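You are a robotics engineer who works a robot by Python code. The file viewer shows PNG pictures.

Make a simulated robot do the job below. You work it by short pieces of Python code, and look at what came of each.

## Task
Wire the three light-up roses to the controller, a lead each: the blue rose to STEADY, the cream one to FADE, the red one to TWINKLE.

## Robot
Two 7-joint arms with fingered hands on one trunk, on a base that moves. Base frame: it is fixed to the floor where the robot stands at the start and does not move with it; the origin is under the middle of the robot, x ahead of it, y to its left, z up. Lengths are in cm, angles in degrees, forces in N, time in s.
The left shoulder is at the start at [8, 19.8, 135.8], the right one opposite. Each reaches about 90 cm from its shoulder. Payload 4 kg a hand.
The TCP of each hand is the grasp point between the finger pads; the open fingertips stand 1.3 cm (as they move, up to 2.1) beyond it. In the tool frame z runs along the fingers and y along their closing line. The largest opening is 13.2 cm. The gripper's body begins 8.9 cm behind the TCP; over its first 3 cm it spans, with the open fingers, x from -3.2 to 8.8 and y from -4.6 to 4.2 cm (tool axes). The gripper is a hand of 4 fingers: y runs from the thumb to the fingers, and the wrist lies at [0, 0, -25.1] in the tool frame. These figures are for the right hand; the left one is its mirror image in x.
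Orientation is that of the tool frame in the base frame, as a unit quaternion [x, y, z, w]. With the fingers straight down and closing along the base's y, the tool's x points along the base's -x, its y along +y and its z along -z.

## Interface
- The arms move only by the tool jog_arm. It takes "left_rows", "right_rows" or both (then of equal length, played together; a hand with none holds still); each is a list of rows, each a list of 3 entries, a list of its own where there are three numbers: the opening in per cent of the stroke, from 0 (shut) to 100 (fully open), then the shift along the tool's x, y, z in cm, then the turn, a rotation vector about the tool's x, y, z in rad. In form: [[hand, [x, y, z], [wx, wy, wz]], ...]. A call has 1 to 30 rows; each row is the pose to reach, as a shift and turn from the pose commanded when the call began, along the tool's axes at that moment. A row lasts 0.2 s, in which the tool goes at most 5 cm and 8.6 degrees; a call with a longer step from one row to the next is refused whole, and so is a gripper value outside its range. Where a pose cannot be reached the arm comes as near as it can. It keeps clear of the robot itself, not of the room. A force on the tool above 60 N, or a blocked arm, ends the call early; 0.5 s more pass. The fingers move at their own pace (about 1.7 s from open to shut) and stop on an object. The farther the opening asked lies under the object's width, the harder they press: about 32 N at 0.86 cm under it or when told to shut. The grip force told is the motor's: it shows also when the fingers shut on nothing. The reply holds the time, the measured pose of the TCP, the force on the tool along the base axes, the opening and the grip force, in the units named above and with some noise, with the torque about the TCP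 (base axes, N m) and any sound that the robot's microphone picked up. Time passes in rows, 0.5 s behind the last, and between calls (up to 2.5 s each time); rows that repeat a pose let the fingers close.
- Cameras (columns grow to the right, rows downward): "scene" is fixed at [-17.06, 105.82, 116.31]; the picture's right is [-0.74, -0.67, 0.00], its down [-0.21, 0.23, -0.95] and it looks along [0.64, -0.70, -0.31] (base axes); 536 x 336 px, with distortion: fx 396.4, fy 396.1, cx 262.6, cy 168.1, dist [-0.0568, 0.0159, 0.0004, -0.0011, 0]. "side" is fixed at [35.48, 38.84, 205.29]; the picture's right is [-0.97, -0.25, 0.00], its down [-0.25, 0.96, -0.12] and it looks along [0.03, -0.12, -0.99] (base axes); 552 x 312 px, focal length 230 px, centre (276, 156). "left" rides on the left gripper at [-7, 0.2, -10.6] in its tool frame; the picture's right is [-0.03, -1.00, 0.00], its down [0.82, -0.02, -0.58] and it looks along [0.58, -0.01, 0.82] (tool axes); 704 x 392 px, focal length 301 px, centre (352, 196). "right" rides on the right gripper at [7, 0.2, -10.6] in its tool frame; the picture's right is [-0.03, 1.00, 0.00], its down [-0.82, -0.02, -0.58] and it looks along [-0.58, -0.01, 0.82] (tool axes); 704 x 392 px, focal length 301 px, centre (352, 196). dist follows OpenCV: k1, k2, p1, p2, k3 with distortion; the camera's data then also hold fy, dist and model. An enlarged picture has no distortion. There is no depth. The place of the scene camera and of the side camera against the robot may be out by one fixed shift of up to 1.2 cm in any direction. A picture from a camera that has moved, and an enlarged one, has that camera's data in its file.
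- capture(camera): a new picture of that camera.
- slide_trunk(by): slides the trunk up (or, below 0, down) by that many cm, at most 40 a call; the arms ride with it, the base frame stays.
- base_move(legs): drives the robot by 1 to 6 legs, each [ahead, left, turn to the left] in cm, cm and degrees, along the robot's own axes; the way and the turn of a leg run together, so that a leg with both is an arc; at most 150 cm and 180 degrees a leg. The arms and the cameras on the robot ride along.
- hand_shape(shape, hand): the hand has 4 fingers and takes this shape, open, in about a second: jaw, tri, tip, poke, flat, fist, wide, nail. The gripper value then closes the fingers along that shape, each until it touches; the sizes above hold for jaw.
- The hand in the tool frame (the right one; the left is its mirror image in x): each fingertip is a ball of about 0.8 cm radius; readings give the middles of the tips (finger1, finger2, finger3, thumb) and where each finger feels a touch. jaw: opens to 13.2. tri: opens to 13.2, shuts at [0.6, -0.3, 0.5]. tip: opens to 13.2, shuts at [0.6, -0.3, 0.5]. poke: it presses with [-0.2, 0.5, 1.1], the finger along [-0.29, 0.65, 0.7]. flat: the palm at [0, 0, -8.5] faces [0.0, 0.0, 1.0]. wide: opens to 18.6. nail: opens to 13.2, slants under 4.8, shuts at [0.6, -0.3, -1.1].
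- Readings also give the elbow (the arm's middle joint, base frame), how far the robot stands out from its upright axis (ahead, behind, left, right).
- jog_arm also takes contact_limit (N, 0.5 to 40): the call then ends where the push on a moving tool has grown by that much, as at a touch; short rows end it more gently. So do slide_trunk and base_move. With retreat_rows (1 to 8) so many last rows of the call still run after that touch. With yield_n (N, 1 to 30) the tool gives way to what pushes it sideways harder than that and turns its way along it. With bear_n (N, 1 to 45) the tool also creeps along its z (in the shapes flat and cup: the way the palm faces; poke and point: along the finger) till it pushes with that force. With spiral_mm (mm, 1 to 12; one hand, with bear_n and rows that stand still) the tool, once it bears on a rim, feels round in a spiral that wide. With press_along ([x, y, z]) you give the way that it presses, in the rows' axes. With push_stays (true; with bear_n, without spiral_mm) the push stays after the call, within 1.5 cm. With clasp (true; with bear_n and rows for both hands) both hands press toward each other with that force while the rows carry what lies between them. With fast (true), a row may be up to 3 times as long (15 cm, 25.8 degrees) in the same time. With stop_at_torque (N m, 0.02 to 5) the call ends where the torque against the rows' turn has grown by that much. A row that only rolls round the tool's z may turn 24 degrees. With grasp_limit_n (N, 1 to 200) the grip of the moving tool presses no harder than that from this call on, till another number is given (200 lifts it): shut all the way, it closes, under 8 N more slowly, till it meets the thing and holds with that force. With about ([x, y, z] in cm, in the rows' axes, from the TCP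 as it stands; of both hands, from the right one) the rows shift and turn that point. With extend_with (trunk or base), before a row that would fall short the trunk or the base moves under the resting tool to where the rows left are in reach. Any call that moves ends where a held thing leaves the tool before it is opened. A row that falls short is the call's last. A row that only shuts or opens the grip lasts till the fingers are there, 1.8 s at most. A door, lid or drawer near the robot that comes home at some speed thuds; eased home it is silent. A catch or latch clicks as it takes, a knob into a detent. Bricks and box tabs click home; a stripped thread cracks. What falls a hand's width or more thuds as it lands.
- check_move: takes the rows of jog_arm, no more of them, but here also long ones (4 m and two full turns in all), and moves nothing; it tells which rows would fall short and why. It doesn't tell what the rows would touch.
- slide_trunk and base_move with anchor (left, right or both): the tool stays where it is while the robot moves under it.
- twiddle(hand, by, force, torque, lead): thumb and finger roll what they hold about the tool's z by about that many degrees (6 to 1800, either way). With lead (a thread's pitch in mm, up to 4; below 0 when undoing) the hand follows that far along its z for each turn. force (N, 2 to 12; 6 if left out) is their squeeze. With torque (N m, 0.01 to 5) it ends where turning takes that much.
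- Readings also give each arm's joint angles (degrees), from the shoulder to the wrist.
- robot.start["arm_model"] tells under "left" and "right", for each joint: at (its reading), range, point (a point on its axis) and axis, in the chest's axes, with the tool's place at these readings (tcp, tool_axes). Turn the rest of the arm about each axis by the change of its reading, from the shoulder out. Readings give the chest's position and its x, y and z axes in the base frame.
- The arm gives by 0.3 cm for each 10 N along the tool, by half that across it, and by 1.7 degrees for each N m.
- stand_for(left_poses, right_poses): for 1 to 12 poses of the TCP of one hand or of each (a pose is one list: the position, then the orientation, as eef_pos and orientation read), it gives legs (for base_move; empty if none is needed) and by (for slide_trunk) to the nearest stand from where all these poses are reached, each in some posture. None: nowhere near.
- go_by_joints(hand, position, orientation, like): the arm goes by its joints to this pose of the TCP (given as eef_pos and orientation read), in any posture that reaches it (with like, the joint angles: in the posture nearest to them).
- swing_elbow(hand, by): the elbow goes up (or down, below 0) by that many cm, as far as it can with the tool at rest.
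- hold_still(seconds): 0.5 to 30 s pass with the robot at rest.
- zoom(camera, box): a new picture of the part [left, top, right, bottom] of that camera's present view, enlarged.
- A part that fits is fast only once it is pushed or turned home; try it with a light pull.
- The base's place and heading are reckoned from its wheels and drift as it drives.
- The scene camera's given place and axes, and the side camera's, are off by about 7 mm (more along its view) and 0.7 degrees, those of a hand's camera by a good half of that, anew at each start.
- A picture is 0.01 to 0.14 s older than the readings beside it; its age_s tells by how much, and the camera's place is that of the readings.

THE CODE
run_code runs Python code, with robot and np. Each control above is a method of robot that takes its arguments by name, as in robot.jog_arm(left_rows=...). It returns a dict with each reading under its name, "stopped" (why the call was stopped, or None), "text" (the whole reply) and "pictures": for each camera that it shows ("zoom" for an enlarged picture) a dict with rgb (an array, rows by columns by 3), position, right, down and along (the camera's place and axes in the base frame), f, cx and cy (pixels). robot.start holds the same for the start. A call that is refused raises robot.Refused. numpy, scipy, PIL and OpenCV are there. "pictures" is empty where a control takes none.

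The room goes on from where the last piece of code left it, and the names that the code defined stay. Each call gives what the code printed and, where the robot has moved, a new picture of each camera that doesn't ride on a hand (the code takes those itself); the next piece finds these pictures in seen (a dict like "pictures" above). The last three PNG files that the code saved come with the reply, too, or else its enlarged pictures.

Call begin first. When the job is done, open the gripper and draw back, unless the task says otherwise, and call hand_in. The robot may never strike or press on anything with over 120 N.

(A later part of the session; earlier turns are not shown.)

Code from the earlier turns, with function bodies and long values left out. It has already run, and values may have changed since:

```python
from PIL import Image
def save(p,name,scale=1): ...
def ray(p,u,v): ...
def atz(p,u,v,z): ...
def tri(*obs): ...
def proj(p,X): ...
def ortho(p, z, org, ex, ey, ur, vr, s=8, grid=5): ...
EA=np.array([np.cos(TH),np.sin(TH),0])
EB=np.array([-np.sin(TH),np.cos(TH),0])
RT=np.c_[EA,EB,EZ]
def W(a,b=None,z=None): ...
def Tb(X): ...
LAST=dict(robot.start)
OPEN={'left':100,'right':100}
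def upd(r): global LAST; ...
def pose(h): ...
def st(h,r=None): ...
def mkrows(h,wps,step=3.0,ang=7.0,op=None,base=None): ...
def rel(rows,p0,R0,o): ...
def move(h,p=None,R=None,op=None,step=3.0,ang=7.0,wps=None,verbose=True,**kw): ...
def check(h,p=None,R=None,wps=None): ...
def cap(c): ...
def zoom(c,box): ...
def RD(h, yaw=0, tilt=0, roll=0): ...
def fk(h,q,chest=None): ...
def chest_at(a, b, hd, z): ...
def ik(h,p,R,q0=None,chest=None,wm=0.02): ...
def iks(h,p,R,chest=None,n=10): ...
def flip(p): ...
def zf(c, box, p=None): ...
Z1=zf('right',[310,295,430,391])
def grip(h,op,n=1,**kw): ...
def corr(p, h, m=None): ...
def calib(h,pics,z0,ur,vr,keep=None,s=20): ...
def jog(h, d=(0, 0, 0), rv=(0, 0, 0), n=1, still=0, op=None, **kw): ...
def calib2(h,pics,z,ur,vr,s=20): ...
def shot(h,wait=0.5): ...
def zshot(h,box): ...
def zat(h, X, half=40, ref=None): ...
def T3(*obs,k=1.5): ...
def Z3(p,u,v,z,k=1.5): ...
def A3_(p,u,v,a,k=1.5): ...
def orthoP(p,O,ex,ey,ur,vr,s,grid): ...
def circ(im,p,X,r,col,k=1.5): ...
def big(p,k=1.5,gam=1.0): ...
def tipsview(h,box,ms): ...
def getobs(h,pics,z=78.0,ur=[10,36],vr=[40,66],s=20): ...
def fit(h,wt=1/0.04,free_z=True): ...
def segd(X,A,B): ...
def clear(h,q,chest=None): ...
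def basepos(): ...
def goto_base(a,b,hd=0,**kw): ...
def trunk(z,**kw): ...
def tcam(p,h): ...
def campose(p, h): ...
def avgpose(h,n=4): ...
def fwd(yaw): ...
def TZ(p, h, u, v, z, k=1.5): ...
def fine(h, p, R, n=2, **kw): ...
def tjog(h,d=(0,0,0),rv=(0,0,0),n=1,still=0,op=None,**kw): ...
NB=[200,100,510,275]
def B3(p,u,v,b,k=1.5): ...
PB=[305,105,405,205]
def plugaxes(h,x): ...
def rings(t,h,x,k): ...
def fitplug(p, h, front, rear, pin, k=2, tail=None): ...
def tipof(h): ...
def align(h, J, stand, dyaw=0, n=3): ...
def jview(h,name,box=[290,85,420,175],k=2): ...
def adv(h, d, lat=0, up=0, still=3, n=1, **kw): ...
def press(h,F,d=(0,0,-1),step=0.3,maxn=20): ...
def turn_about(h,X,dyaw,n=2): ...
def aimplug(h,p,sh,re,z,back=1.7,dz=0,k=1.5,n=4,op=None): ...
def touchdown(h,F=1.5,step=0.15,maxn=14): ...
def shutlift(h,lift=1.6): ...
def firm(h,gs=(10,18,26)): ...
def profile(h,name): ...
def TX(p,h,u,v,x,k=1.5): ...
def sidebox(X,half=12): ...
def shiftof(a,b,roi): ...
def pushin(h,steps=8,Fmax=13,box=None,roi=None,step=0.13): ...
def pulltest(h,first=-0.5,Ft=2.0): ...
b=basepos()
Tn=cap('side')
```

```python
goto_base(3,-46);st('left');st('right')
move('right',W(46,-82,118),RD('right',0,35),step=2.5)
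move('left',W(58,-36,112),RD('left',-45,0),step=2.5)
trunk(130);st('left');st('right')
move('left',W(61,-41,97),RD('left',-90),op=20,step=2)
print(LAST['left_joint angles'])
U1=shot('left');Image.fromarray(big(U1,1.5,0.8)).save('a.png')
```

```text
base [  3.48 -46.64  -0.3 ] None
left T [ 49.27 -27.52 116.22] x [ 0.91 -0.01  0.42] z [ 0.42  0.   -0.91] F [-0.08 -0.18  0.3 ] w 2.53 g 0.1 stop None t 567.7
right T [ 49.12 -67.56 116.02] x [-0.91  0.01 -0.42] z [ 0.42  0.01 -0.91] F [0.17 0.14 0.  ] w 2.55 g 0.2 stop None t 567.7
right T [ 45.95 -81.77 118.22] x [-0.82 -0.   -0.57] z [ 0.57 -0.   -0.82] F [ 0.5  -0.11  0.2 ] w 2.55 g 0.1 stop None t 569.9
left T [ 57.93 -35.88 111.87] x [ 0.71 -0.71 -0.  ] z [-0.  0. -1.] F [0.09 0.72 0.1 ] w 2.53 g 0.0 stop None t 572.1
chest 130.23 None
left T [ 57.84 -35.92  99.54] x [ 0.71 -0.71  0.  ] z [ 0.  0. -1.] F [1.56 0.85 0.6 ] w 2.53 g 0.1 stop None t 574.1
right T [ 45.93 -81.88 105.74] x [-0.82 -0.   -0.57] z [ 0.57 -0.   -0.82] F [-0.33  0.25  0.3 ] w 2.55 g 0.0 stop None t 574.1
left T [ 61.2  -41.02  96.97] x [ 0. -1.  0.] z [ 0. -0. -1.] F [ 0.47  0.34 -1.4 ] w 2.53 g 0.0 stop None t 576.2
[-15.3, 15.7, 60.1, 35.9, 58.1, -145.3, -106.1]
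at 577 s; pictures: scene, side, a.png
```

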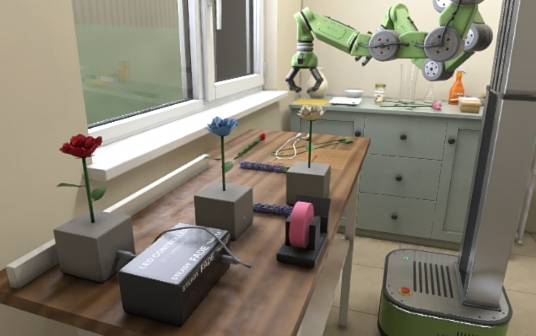

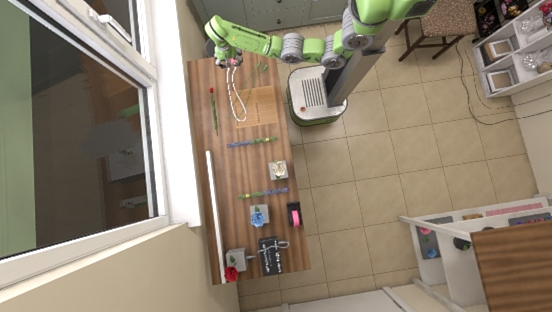

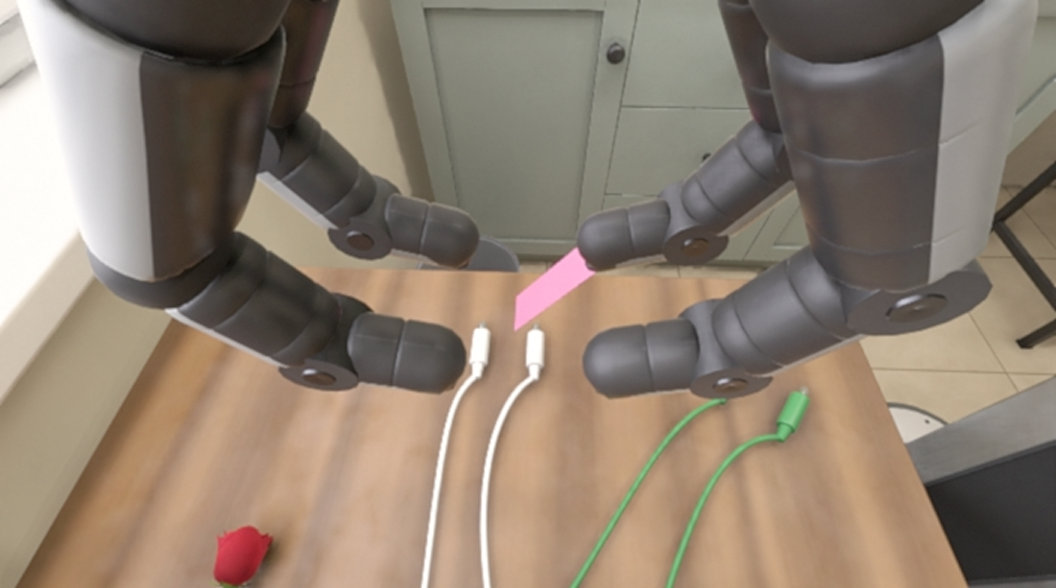

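```python
print('W2',[Z3(U1,*uv,78.6) for uv in[(536,323),(536,331),(534,366),(533,378)]])
print('W1',[Z3(U1,*uv,78.6) for uv in[(483,322),(482,330),(478,364),(476,376)]])
print('slip',tri((U1,515/1.5,330/1.5),(Z1,411/1.5,276/1.5))[0]@RT,tri((U1,517/1.5,297/1.5),(Z1,556/1.5,273/1.5))[0]@RT)
S=Z3(U1,536,331,78.6)
move('left',W(S[0],S[1]+3.5,93),RD('left',-90),step=1.5)
r=move('left',W(S[0],S[1]+3.5,82),RD('left',-90),step=0.4,contact_limit=2.5)
print(LAST.get('left_touch'),LAST['left_joint angles'])
U2=shot('left');Image.fromarray(big(U2,1.5,0.8)).save('a.png')
save(zoom('scene',[250,80,350,160]),'c.png',1.6)
```

```text
W2 [array([ 60.8 , -51.91,  78.6 ]), array([ 60.79, -51.22,  78.6 ]), array([ 60.87, -48.41,  78.6 ]), array([ 60.92, -47.51,  78.6 ])]
W1 [array([ 64.72, -51.88,  78.6 ]), array([ 64.74, -51.19,  78.6 ]), array([ 64.77, -48.45,  78.6 ]), array([ 64.83, -47.54,  78.6 ])]
slip [ 61.92 -47.98  84.09] [ 61.91 -50.48  83.9 ]
left T [ 60.84 -47.63  93.02] x [ 0. -1. -0.] z [-0.  0. -1.] F [-0.05  0.13 -0.3 ] w 2.53 g 0.0 stop None t 578.4
left T [ 60.58 -47.81  81.91] x [-0. -1. -0.] z [-0.  0. -1.] F [-0.33  0.25  0.2 ] w 2.53 g 0.1 stop None t 584.4
[None, [2.28, 0.82, 1.49], [2.26, -0.81, 1.43], None] [-22.6, 23.7, 32.2, 37.1, 37.5, -113.8, -119.8]
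at 585 s; pictures: scene, side, a.png, c.png
```

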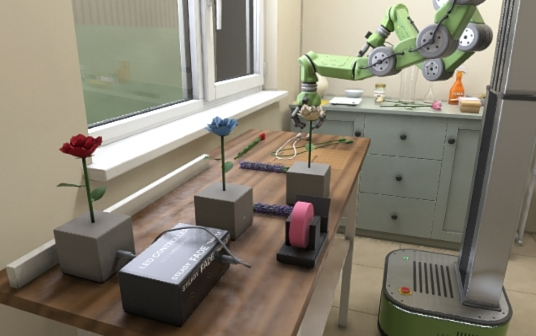

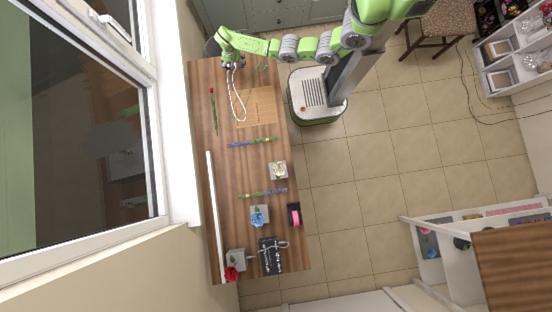

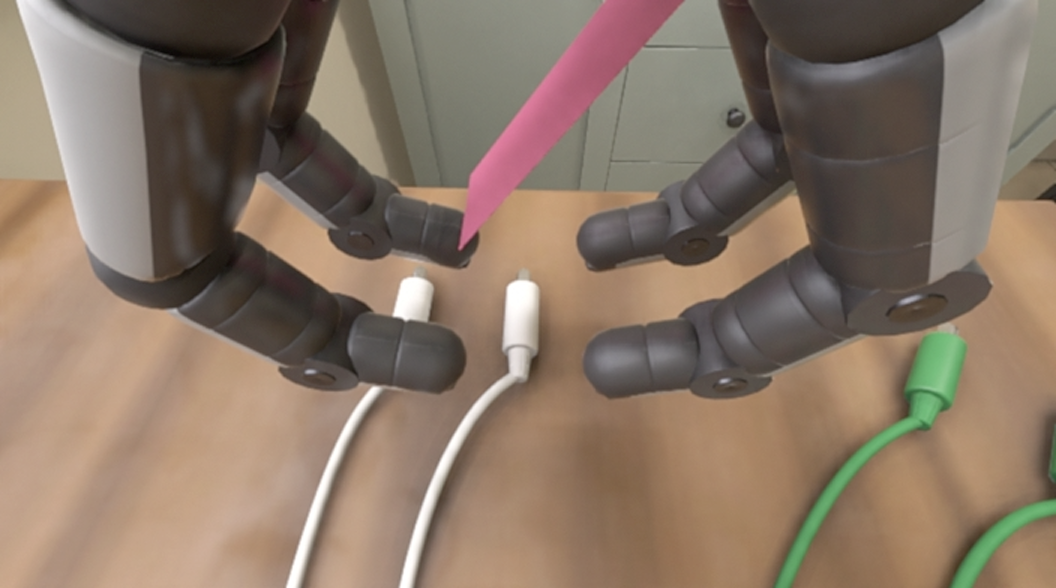

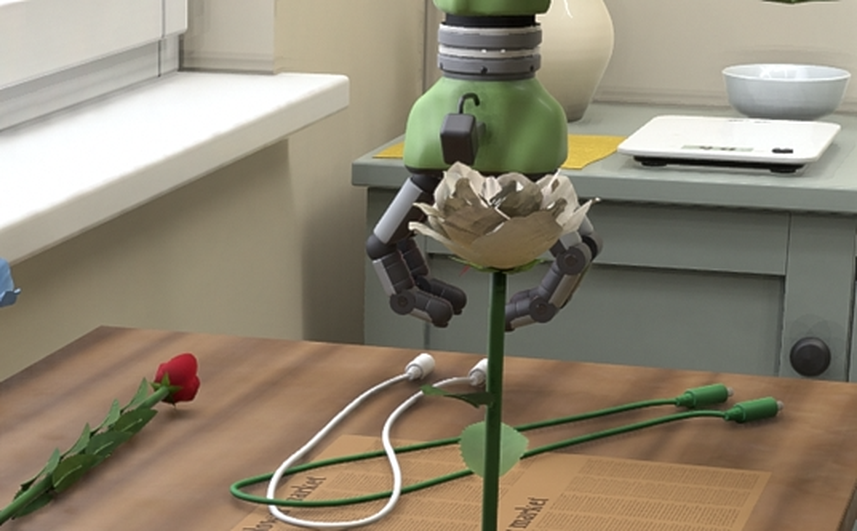

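```python
def upd(r):
    for k in('left_touch','right_touch','left_mean force','right_mean force'): LAST.pop(k,None)
    LAST.update({k:v for k,v in r.items() if k!='pictures'}); return r
U2z=zshot('left',[230,150,460,330]);Image.fromarray(big(U2z,1.5,1.1)).save('a.png')
```

```text
at 585 s; pictures: a.png
```

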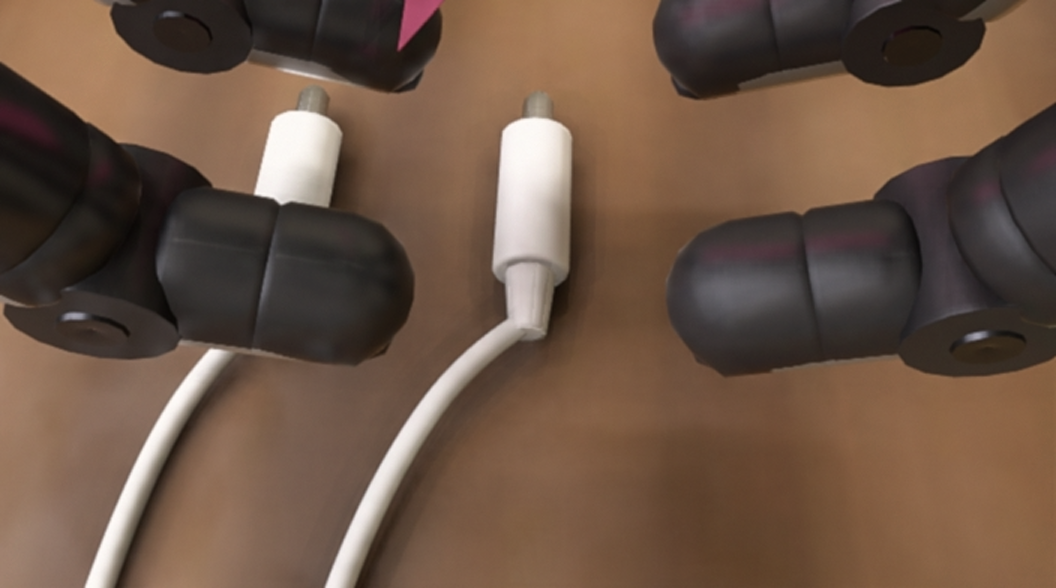

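```python
for z in(78.6,79.2): print([TZ(U2z,'left',*uv,z) for uv in[(537,135),(531,270),(526,330),(303,125)]],np.linalg.norm(TZ(U2z,'left',497,230,z)-TZ(U2z,'left',571,230,z)))
print([TZ(U2z,'left',*uv,78.2) for uv in[(470,362),(420,420),(380,500)]])
tjog('left',(0,0,-2),n=2)
upd(robot.hand_shape(shape='jaw',hand='left'));OPEN['left']=100
grip('left',17,n=2)
S=TZ(U2z,'left',537,135,78.6)
tjog('left',(S[0]-3.2,S[1]-0.15,3.0),n=5,still=2);st('left')
U3=shot('left',0);U3z=zshot('left',[200,120,490,320]);Image.fromarray(big(U3z,1.5,1.1)).save('a.png')
```

```text
[array([ 3.39, -0.25,  3.34]), array([ 0.81, -0.26,  3.34]), array([-0.2 , -0.3 ,  3.34]), array([ 3.49, -4.26,  3.33])] 1.1774492984158826
[array([ 2.95, -0.23,  2.74]), array([ 0.49, -0.24,  2.74]), array([-0.47, -0.27,  2.74]), array([ 3.06, -4.07,  2.73])] 1.1253861256029576
[array([-0.56, -1.13,  3.74]), array([-1.47, -1.79,  3.74]), array([-2.62, -2.23,  3.74])]
left T [ 61.03 -47.89  81.11] x [-0. -1. -0.] z [-0.  0. -1.] F [ 0.63 -0.81  0.5 ] w 2.29 g 0.2 stop None t 590.9
at 591 s; pictures: scene, side, a.png
```

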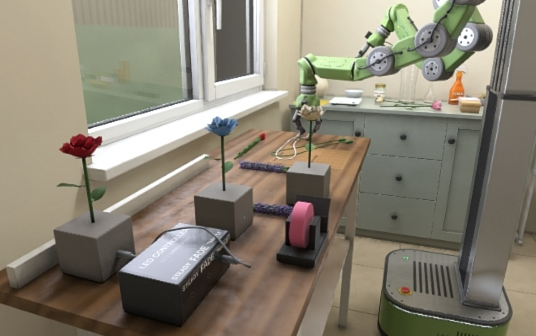

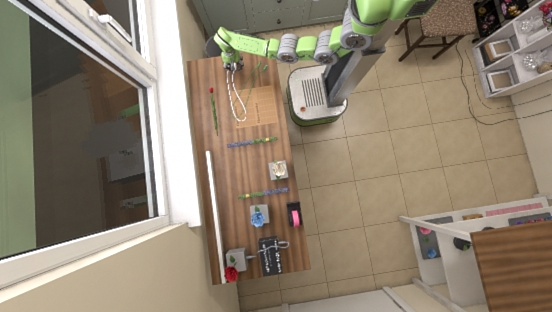

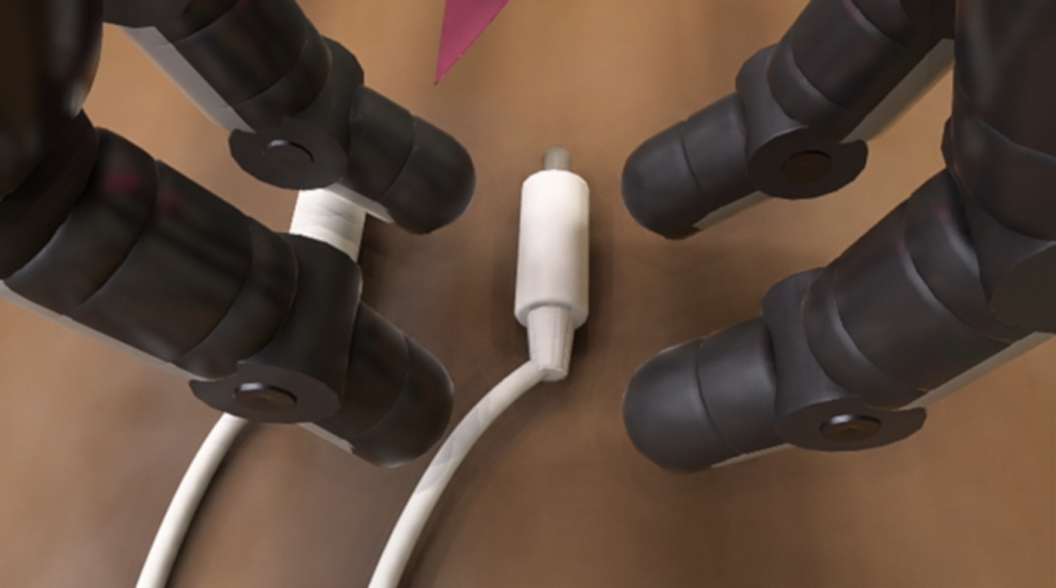

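```python
grip('left',22,n=1)
tjog('left',(0,-0.1,1.0),n=3,still=1)
touchdown('left',F=1.0,maxn=6)
tjog('left',(0,0,-0.2))
for op in(32,42,52): 
    r=grip('left',op,n=2);print(op,Tb(r['left_wrist_force']),r.get('left_touch'))
Image.fromarray(big(shot('left',0),1.5,1.0)).save('a.png')
tjog('left',(0,0,-4),n=4)
upd(robot.hand_shape(shape='nail',hand='left'));OPEN['left']=100
grip('left',30,n=2);st('left')
U4=shot('left');U4z=zshot('left',[180,130,500,350]);Image.fromarray(big(U4z,1.5,1.1)).save('b.png')
```

```text
td 79.84 [-0.07, 0.34, 0.02] None
  td 79.78 [-0.05, -0.02, -0.34] None
  td 79.52 [-0.04, -0.03, 0.52] [None, None, [1.87, -3.29, 0.66], None]
  td 79.47 [-0.29, -0.51, 1.14] [None, None, [1.81, -2.19, 1.39], None]
32 [-0.34  0.47  0.2 ] None
42 [-0.56 -0.3  -0.7 ] None
52 [0.28 0.64 0.8 ] None
left T [ 61.14 -47.98  83.54] x [-0. -1.  0.] z [-0. -0. -1.] F [ 1.31 -0.24  0.3 ] w 3.91 g 0.1 stop None t 604.6
at 605 s; pictures: scene, side, a.png, b.png
```

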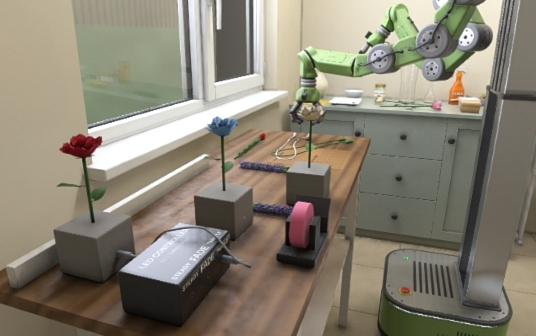

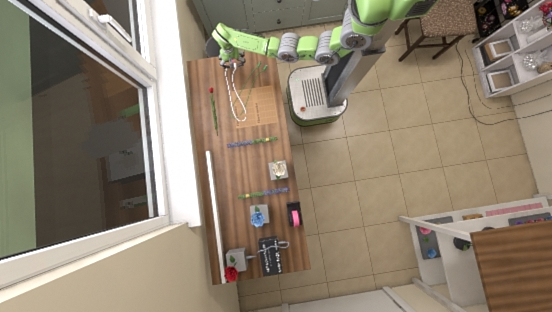

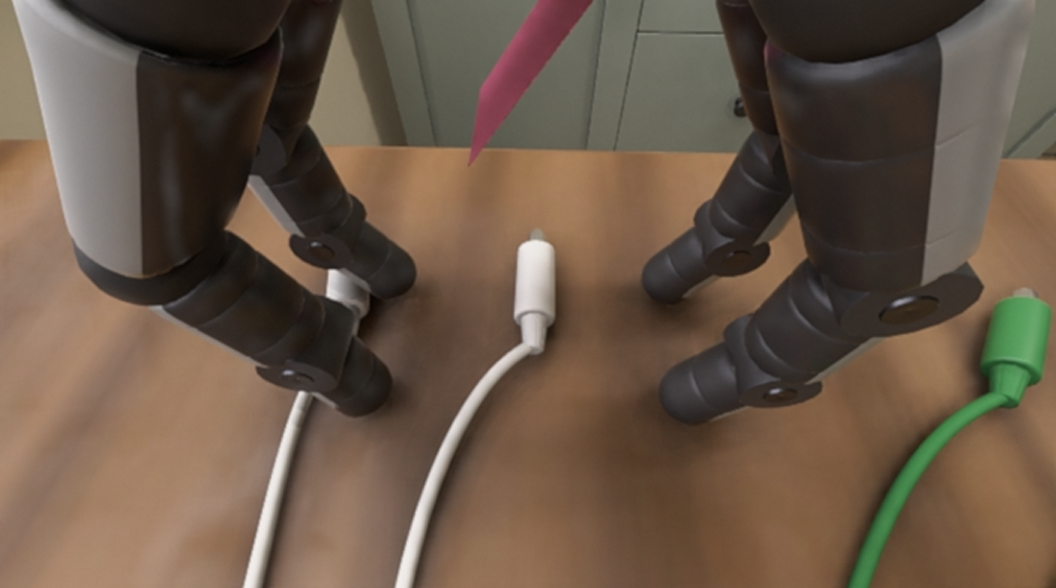

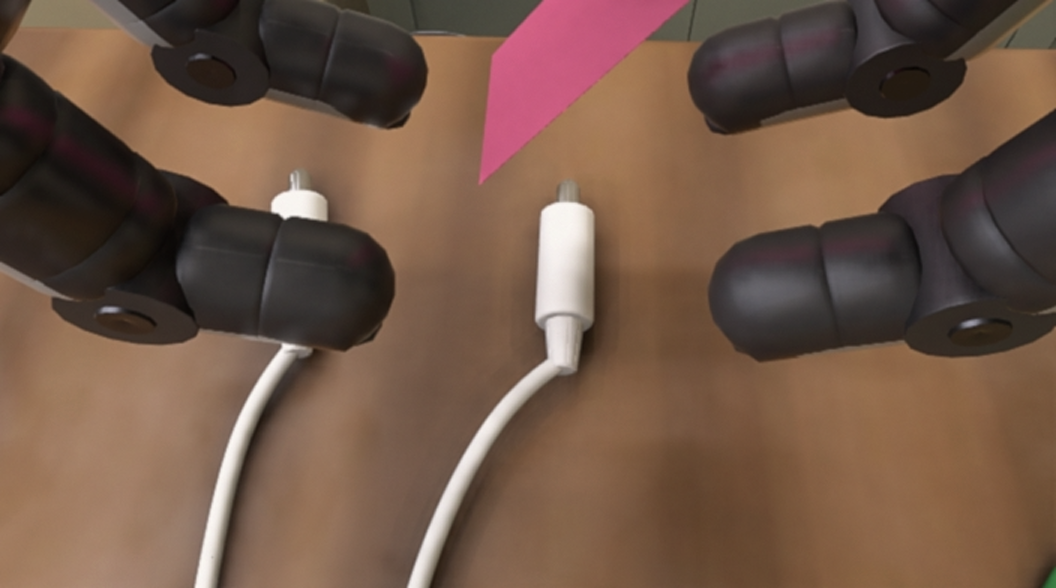

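```python
print(TZ(U4z,'left',299,200,78.6))
p,R=pose('left')
aimplug('left',U4z,(567,212),(564,320),78.6,back=1.8,dz=p[2]-79.0,n=8,op=25);st('left')
U5=shot('left',0);U5z=zshot('left',NB);Image.fromarray(big(U5z,1.5,1.1)).save('a.png')
```

```text
[ 3.4  -5.9   4.95]
S [3.24 0.15 4.97] len 2.613494738518187 turn 0.23240197594973805 shift [-0.36  0.14]
left T [ 60.96 -47.58  78.96] x [-0. -1. -0.] z [-0.  0. -1.] F [-0.25 -0.33  0.3 ] w 3.22 g 0.1 stop None t 607.1
at 607 s; pictures: scene, side, a.png
```

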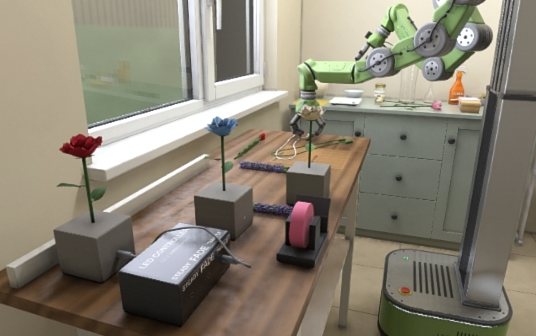

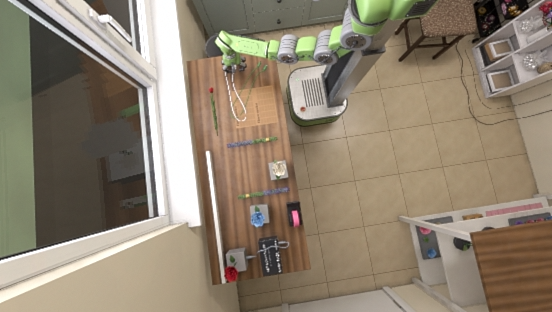

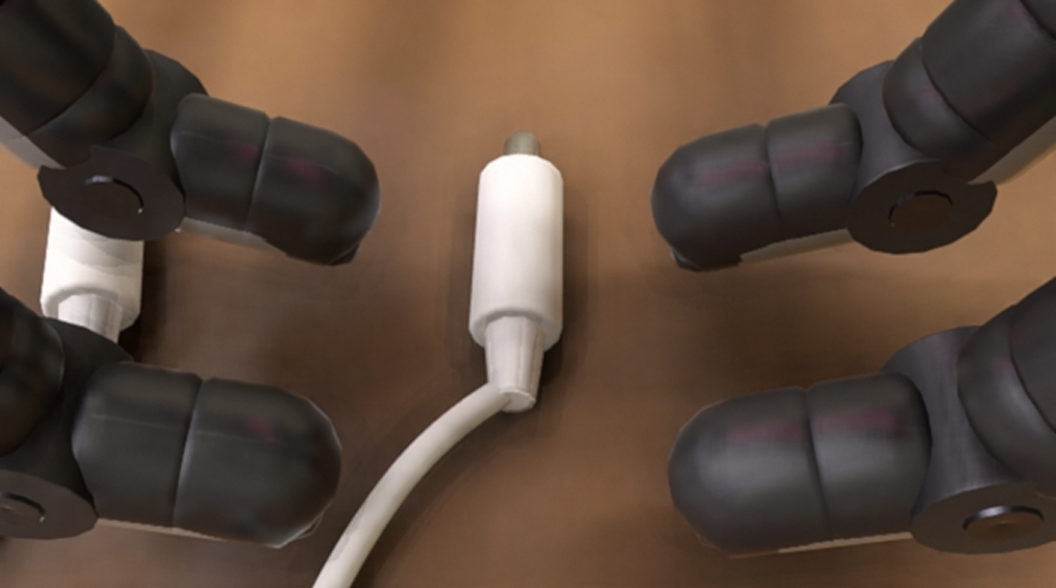

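```python
S=TZ(U5z,'left',521,178,78.6);E=TZ(U5z,'left',516,328,78.6);print(S,E)
tjog('left',(S[0]-3.6,(S[1]+E[1])/2,0.6),n=3)
touchdown('left',F=1.5,maxn=7)
r=grip('left',12,n=2);print(r.get('left_touch'),r['left_wrist_force'])
touchdown('left',F=2.0,step=0.08,maxn=5)
Image.fromarray(big(zshot('left',NB),1.5,1.1)).save('a.png')
shutlift('left',1.5)
firm('left')
Q5=zshot('left',PB);Image.fromarray(big(Q5,2,1.2)).save('b.png')
```

```text
[3.48 0.03 0.34] [0.9  0.02 0.35]
  td 78.31 [-0.35, -0.4, -0.11] None
  td 78.11 [-0.13, -0.42, -0.13] None
  td 77.88 [-0.17, 0.05, -0.25] None
  td 77.75 [0.08, -0.18, 0.08] None
  td 77.73 [0.18, -0.11, 1.31] [[-1.85, 2.0, -0.24], None, [1.94, -2.06, -0.28], None]
  td 77.69 [-0.05, 0.7, 3.59] [[-1.87, 2.08, -0.37], [1.67, 2.11, -0.29], [1.75, -1.98, -0.24], [-1.85, -2.47, -0.27]]
[None, [1.82, 1.07, -0.51], [1.79, -1.68, -0.41], [-1.88, -1.79, -0.41]] [0.9, 0.1, 3.2]
Traceback (most recent call last):
  File "code103", line 6, in <module>
    touchdown('left',F=2.0,step=0.08,maxn=5)
    ~~~~~~~~~^^^^^^^^^^^^^^^^^^^^^^^^^^^^^^^
  File "code80", line 5, in touchdown
    print('  td',r[h+'_eef_pos'][2],r[h+'_mean force'],r.get(h+'_touch'))
                                    ~^^^^^^^^^^^^^^^^^
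KeyError: 'left_mean force'
at 615 s; pictures: scene, side
```

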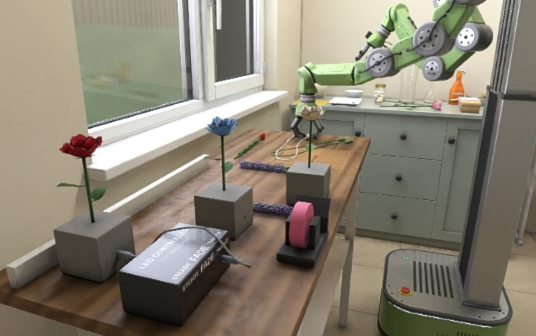

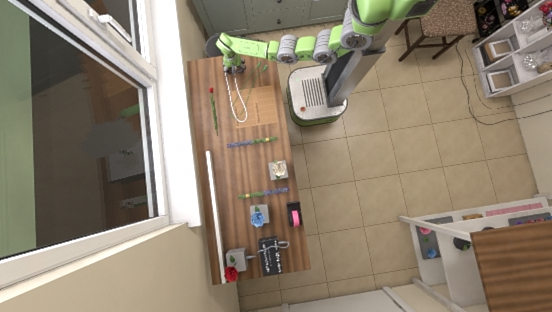

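```python
print(LAST['stopped']);print(LAST['text'][:700])
r=upd(robot.hold_still(seconds=0.5));print(r['left_mean force'],r.get('left_touch'),r['left_fingertips'])
Image.fromarray(big(zshot('left',NB),1.5,1.1)).save('a.png')
def mf(r,h): return np.array(r.get(h+'_mean force',r[h+'_wrist_force']))
def touchdown(h,F=1.5,step=0.15,maxn=14):
    for i in range(maxn):
        r=tjog(h,(0,0,step),still=3)
        print('  td',r[h+'_eef_pos'][2],mf(r,h),r.get(h+'_touch'),r['stopped'] or '')
        if mf(r,h)[2]>F or r['stopped']: break
```

```text
stopped in row 2 (left hand): the held thing left the tool; the commanded pose is now the measured one
t: 615.1
left_eef_pos: [74.93, -19.59, 77.64]
left_orientation: [0.834, -0.552, -0.001, 0.0]
left_wrist_force: [-0.6, 0.1, 4.8]
left_ft_torque: [-0.03, -0.03, 0.0]
left_width: 1.52
left_gripper_force: 0.1
left_shape: nail
left_fingertips: [[-1.7, 1.72, -1.02], [1.86, 1.72, -0.99], [1.81, -1.69, -0.98], [-1.76, -1.72, -1.0]]
left_touch: [[-1.83, 1.62, -0.18], [1.84, 1.35, -0.18], [1.76, -1.36, -0.25], [-1.77, -1.24, -0.23]]
left_joint angles: [-22.2, 28.0, 24.1, 33.7, 32.4, -103.5, -125.3]
left_elbow: [44.3, -19.82, 108.61]
right_eef_pos: [74.42, -57.17, 105.77]
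right_orientation: [-0.194, 0.934, 0.06, 0.294]
right_wrist_force: [0.7, -1.2, -0.4]
right_ft_torque: [-0.01, -0.02, 0.0]
right_widt
[-0.29, 0.12, 6.03] [None, [1.81, 1.37, -0.21], [1.77, -1.35, -0.15], [-1.82, -1.42, -0.19]] [[-1.8, 1.57, -1.09], [1.86, 1.72, -0.99], [1.81, -1.69, -0.98], [-1.76, -1.72, -1.0]]
at 616 s; pictures: scene, side, a.png
```

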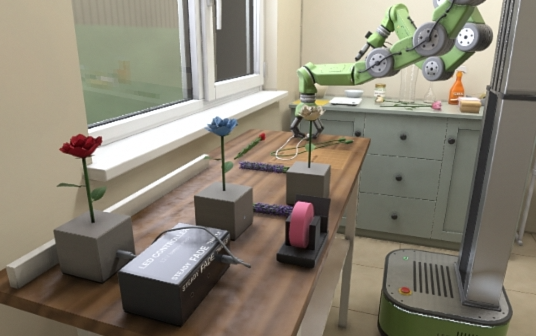

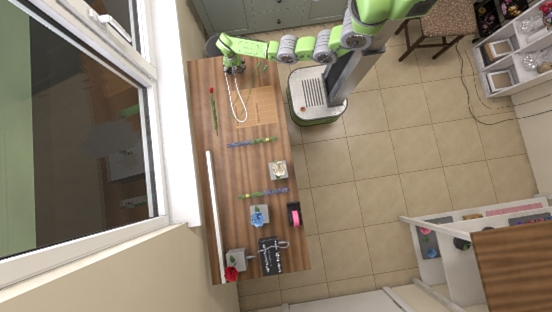

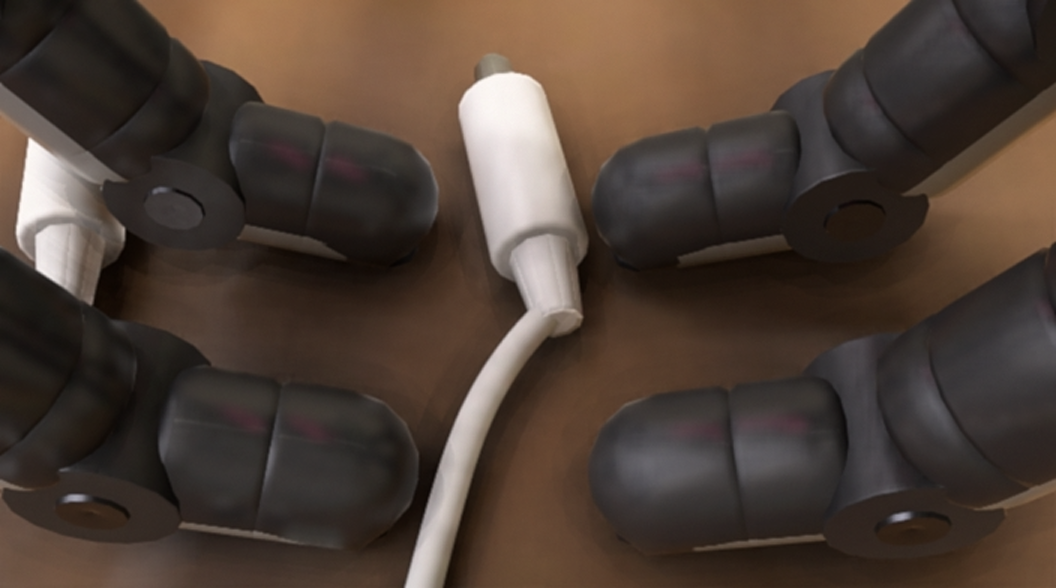

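```python
U6z=zshot('left',NB);S=TZ(U6z,'left',501,100,78.6);E=TZ(U6z,'left',542,250,78.6);print(S,E)
tjog('left',(0,0,-0.3));tjog('left',(S[0]-3.6,0.1,0),still=1)
touchdown('left',F=1.5,step=0.1,maxn=5)
shutlift('left',1.5)
firm('left')
Q5=zshot('left',PB);Image.fromarray(big(Q5,2,1.2)).save('b.png')
```

```text
[ 3.85 -0.25 -0.78] [ 1.26  0.33 -0.78]
  td 77.71 [0.05 0.24 0.39] [None, [1.82, 1.58, -0.35], None, None] 
  td 77.67 [-1.15 -0.52  3.45] [[-1.84, 1.5, -0.27], [1.73, 1.49, -0.28], [1.79, -1.65, -0.34], None] 
None 2.9 [[-1.74, 0.61, -1.01], [1.77, 1.38, -1.13], [1.8, -1.38, -1.18], [-1.75, -0.87, -0.95]] [[-1.81, 0.66, -0.21], [1.62, 0.69, -0.96], None, [-1.68, -0.68, -0.27]]
None 4.8 [[-1.74, 0.61, -1.01], [1.73, 1.22, -1.02], [1.78, -1.21, -1.25], [-1.93, -0.94, -1.08]] [None, [1.64, 0.78, -1.08], [1.96, -0.52, -0.96], None]
10 None 10.1 [[-1.78, 0.46, -1.06], [1.79, 1.16, -1.17], [1.75, -1.11, -1.21], [-1.89, -0.76, -1.1]] [None, [1.71, 0.65, -1.03], [1.97, -0.6, -0.95], None]
18 None 17.7 [[-1.88, 0.39, -1.08], [1.79, 1.16, -1.17], [1.75, -1.11, -1.21], [-1.89, -0.76, -1.1]] [None, [1.73, 0.65, -0.98], [2.04, -0.53, -0.97], None]
26 None 26.4 [[-1.84, 0.16, -1.15], [1.79, 1.16, -1.17], [1.82, -0.99, -1.12], [-1.76, -0.59, -1.13]] [None, [1.66, 0.64, -0.95], [2.05, -0.55, -0.94], None]
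at 624 s; pictures: scene, side, b.png
```

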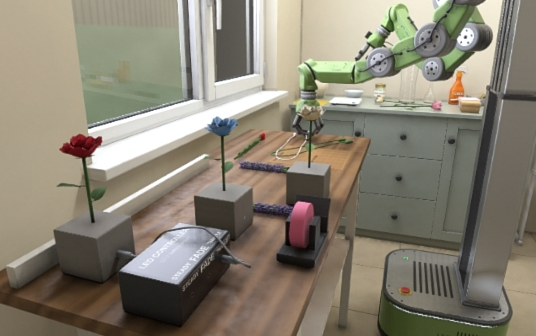

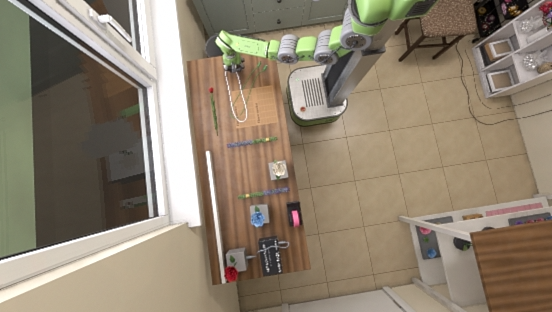

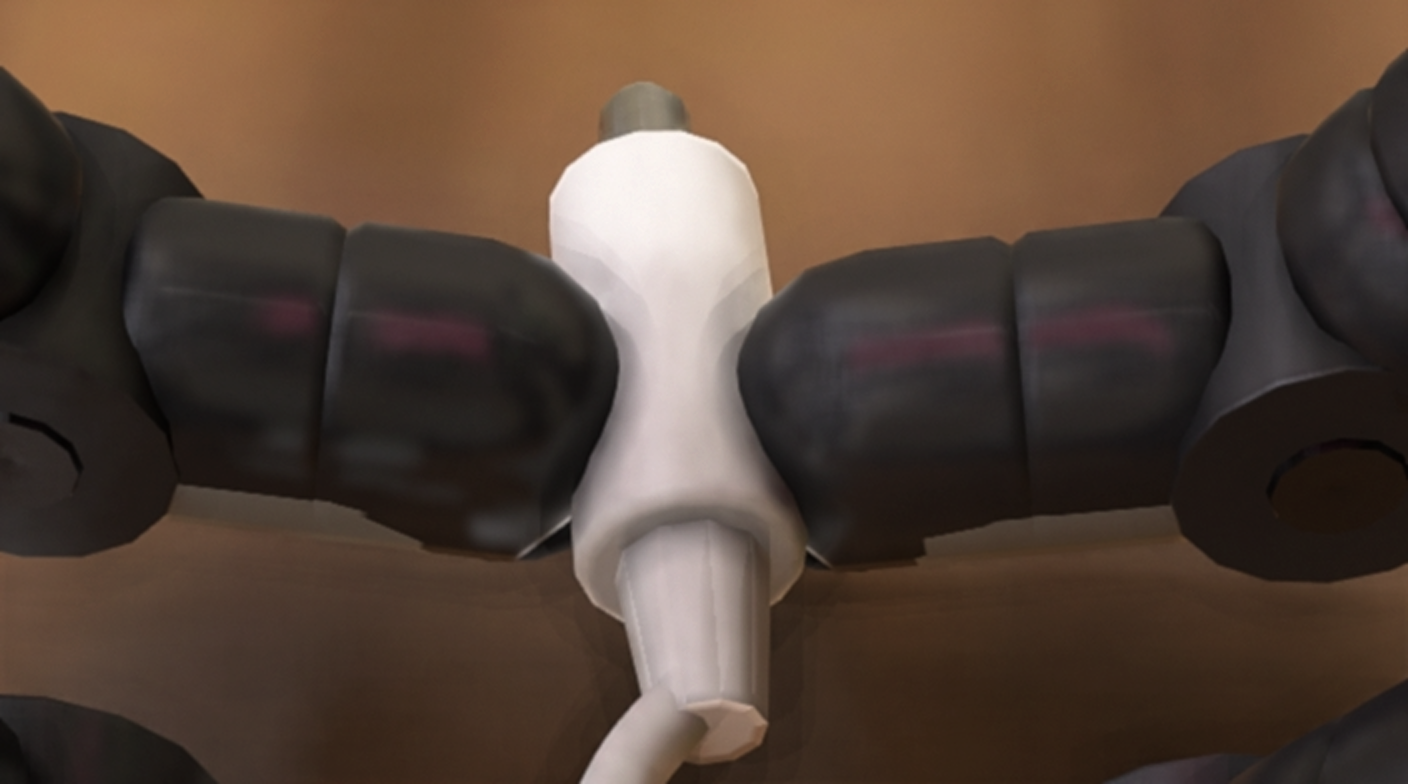

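```python
move('left',wps=[(W(60,-44,88),RD('left',-90)),(W(57,-30,98),RD('left',-60)),(W(56,-14,102),RD('left',-20))],step=0.9,ang=4)
print(LAST.get('left_touch'),LAST['left_joint angles'])
trunk(134);
move('left',W(56,-5,104),RD('left',0),step=0.9,ang=4)
save(zoom('scene',[230,60,380,190]),'a.png',1.8)
Zt=zoom('side',[200,45,290,135]);Image.fromarray(ortho(Zt,78.3,[0,0],-EB,EA,[0,62],[30,92],s=14,grid=5)).save('b.png')
```

```text
left T [ 56.03 -13.86 102.07] x [ 0.94 -0.34 -0.  ] z [-0.  0. -1.] F [-0.14  0.17 -1.1 ] w 0.02 g 26.0 stop None t 635.1
[None, [1.78, 0.53, -0.91], [1.87, -0.43, -0.91], None] [16.7, 0.3, 91.8, 21.4, 61.7, -150.0, -64.6]
chest 133.69 None
left T [ 55.98  -5.   104.09] x [ 1. -0. -0.] z [-0.  0. -1.] F [-0.26  0.66 -0.6 ] w 0.02 g 26.1 stop None t 638.9
at 639 s; pictures: scene, side, a.png, b.png
```

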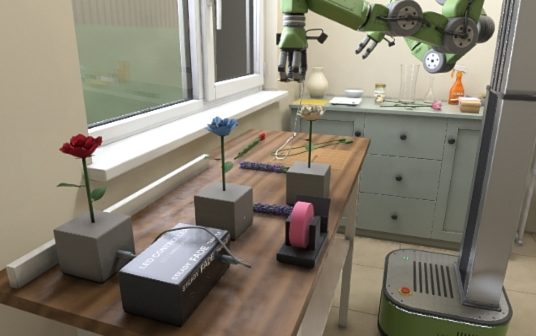

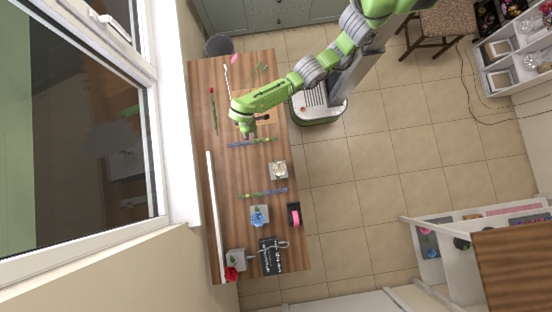

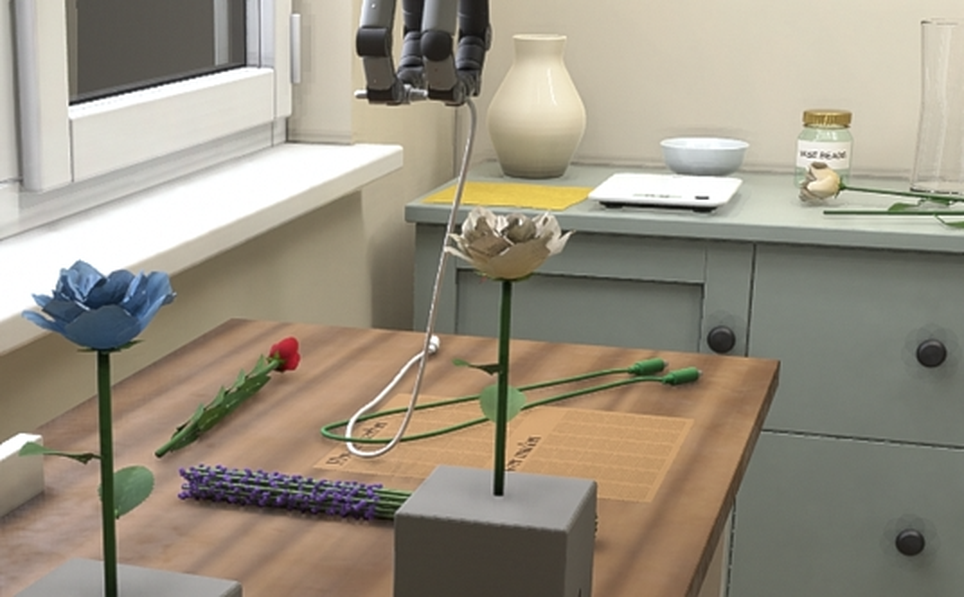

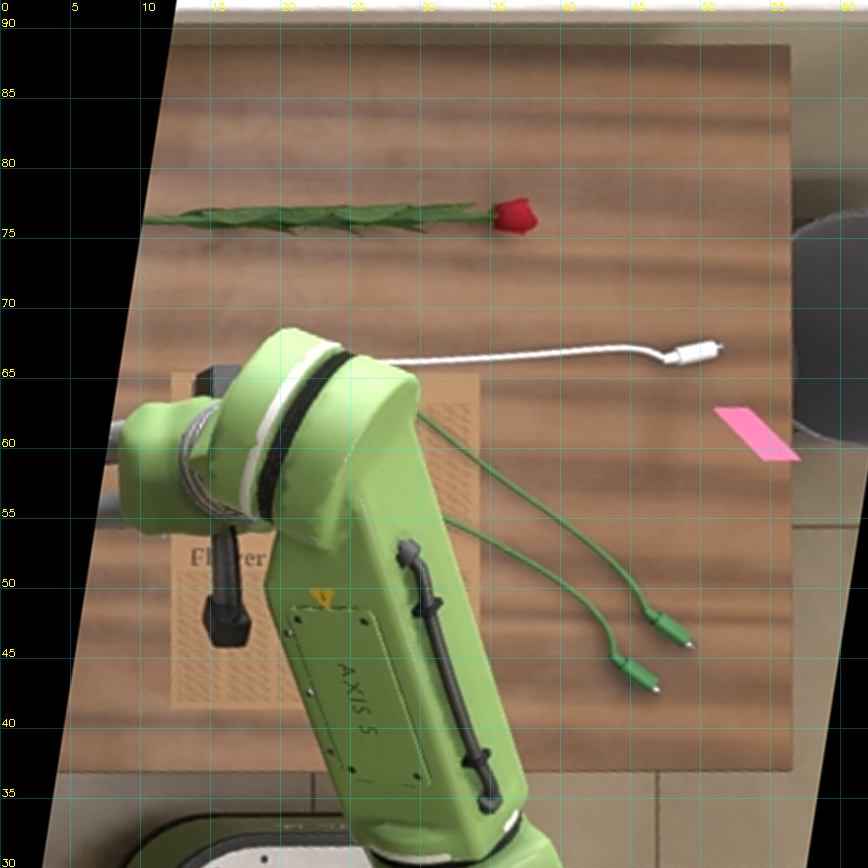

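```python
goto_base(4,-33,anchor='left');st('left');st('right')
wps=[(W(48,-58,105),RD('right',-30,10)),(W(46,-44,96),RD('right',-90)),(W(46,-42.5,88),RD('right',-125))]
c=check('right',wps=wps);print(c[:300])
move('right',wps=wps,op=22,step=2);print(LAST['right_joint angles'])
V1=shot('right');V1z=zshot('right',[180,170,500,390]);Image.fromarray(big(V1z,1.5,1.0)).save('a.png')
```

```text
base [  3.85 -33.06  -0.3 ] None
left T [ 56.1   -5.42 104.01] x [ 1.   -0.01 -0.  ] z [-0.  0. -1.] F [ 0.05 -0.13  0.2 ] w 0.02 g 25.7 stop None t 642.4
right T [ 46.43 -68.4  108.8 ] x [-0.82 -0.   -0.57] z [ 0.57 -0.   -0.82] F [-0.5   0.87 -0.4 ] w 2.55 g 0.0 stop None t 642.4
every row is in reach
right fingertips at the last pose, as now bent (base frame): [[61.5, -19.5, 89.0], [60.7, -23.0, 89.0], [56.6, -22.2, 89.0], [57.4, -18.7, 89.0]]
right T [ 46.05 -42.48  87.83] x [ 0.58  0.82 -0.  ] z [-0. -0. -1.] F [ 0.01 -0.22 -0.2 ] w 2.81 g 0.0 stop None t 647.4
[-17.6, -33.5, 78.0, 57.7, 45.5, -128.0, 97.9]
at 648 s; pictures: scene, side, a.png
```

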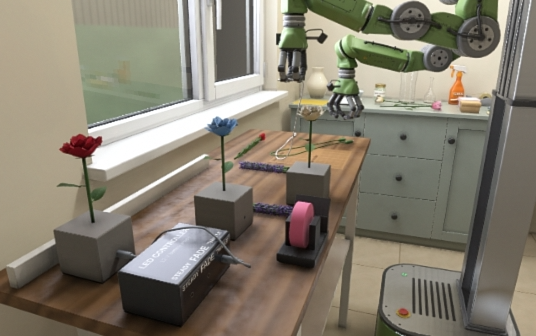

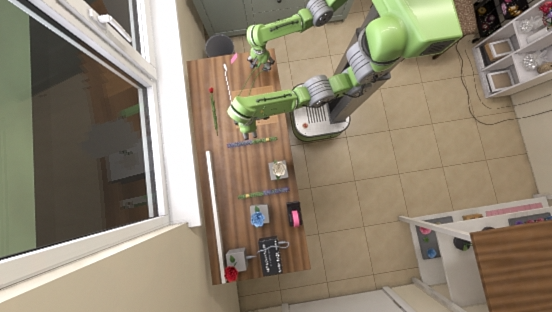

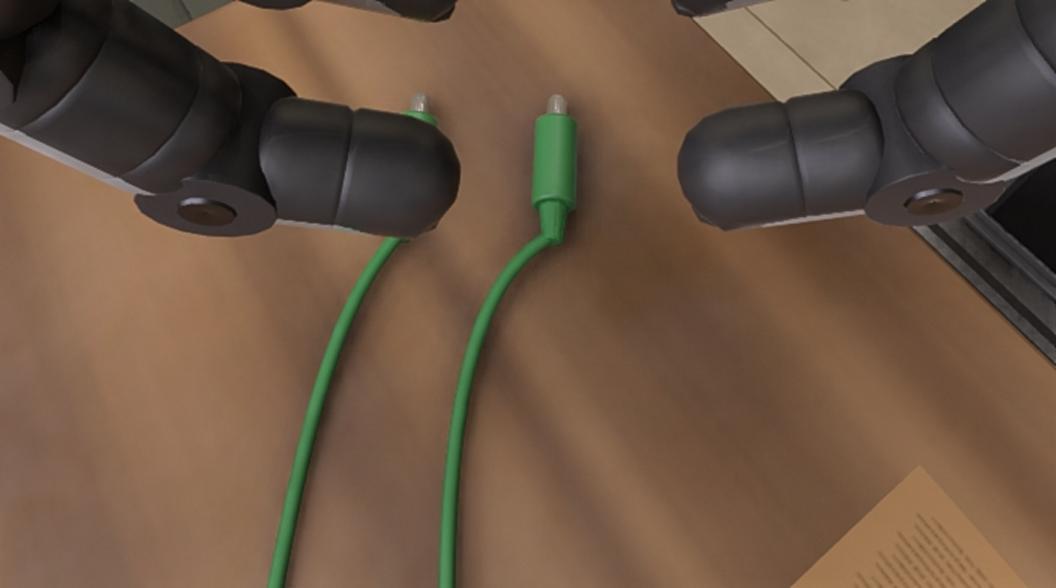

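```python
p,R=pose('right')
aimplug('right',V1z,(556,120),(554,204),78.6,back=1.3-3.6,dz=p[2]-79.6,n=10,op=16);st('right')
V2=shot('right',0);V2z=zshot('right',[200,150,510,330]);Image.fromarray(big(V2z,1.5,1.0)).save('a.png')
```

```text
S [-5.34  0.1   9.32] len 2.6258796381530543 turn 2.307500257639529 shift [-5.84  0.08]
right T [ 42.69 -47.1   79.64] x [0.6 0.8 0. ] z [ 0.  0. -1.] F [ 1.42 -0.5  -0.8 ] w 2.09 g 0.0 stop None t 650.4
at 650 s; pictures: scene, side, a.png
```

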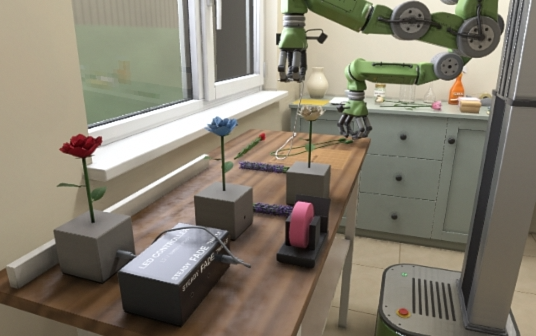

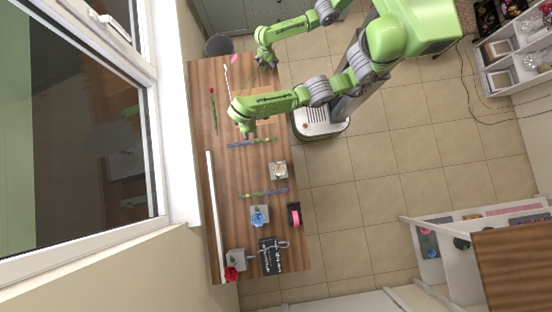

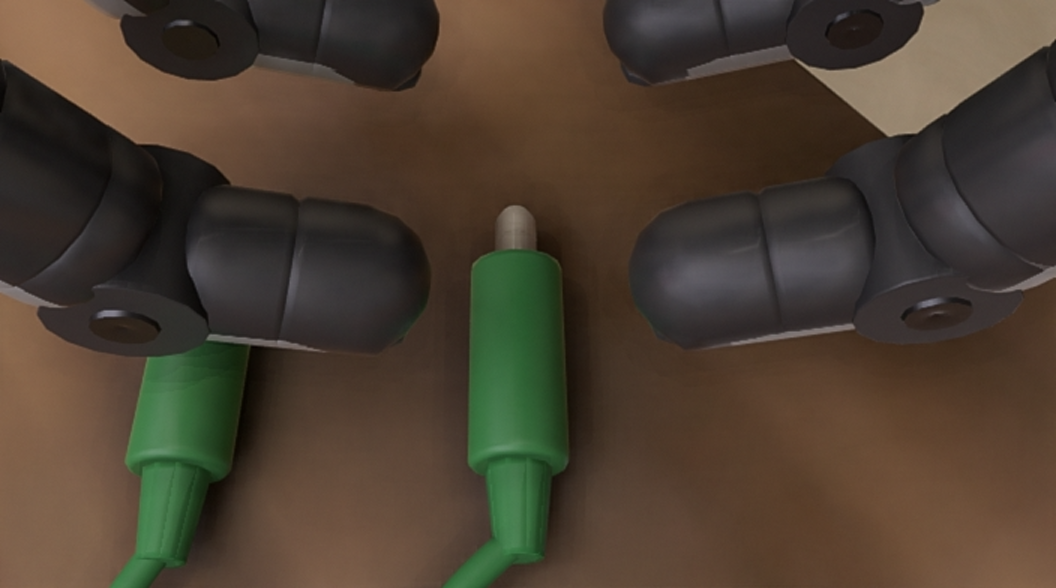

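```python
S=TZ(V2z,'right',516,267,78.6);E=TZ(V2z,'right',518,462,78.6);print(S,E)
c=(S+E)/2
tjog('right',(c[0]-1.8,c[1],0.8),n=3)
grip('right',12,n=2)
touchdown('right',F=3.0,maxn=10)
Image.fromarray(big(zshot('right',[200,150,510,330]),1.5,1.0)).save('a.png')
shutlift('right',1.5)
firm('right',(10,16))
Image.fromarray(big(zshot('right',[200,150,510,330]),1.5,1.0)).save('b.png')
```

```text
[0.51 0.14 1.14] [3.08 0.17 1.14]
  td 78.59 [-0.01  0.12  0.14] None 
  td 78.55 [-0.27 -0.17 -0.13] None 
  td 78.45 [ 0.25 -0.19 -0.2 ] None 
  td 78.35 [ 0.19 -0.19  2.38] [[1.83, 3.81, -0.75], None, None, None] 
  td 78.22 [-0.37 -0.66  5.61] [[1.8, 3.74, -0.95], None, None, None] 
None 4.5 [[1.8, 1.09, -1.13], [-1.76, 0.6, -1.2], [-1.81, -0.53, -1.03], [1.78, -1.11, -1.12]] [[1.92, 0.63, -0.28], None, None, [2.0, -0.55, -0.33]]
None 4.8 [[1.8, 1.09, -1.13], [-1.76, 0.6, -1.2], [-1.81, -0.53, -1.03], [1.84, -1.14, -1.06]] [[1.86, 0.65, -0.39], None, None, [2.02, -0.56, -0.31]]
10 None 10.1 [[1.76, 1.1, -1.05], [-1.77, 0.67, -1.22], [-1.88, -0.59, -1.26], [1.79, -1.0, -1.14]] [[1.89, 0.59, -0.29], None, None, [2.07, -0.57, -0.32]]
16 None 15.9 [[1.76, 1.1, -1.05], [-1.8, 0.53, -1.18], [-1.85, -0.47, -1.15], [1.81, -1.06, -0.97]] [[1.86, 0.58, -0.2], None, None, [2.07, -0.54, -0.28]]
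at 662 s; pictures: scene, side, a.png, b.png
```

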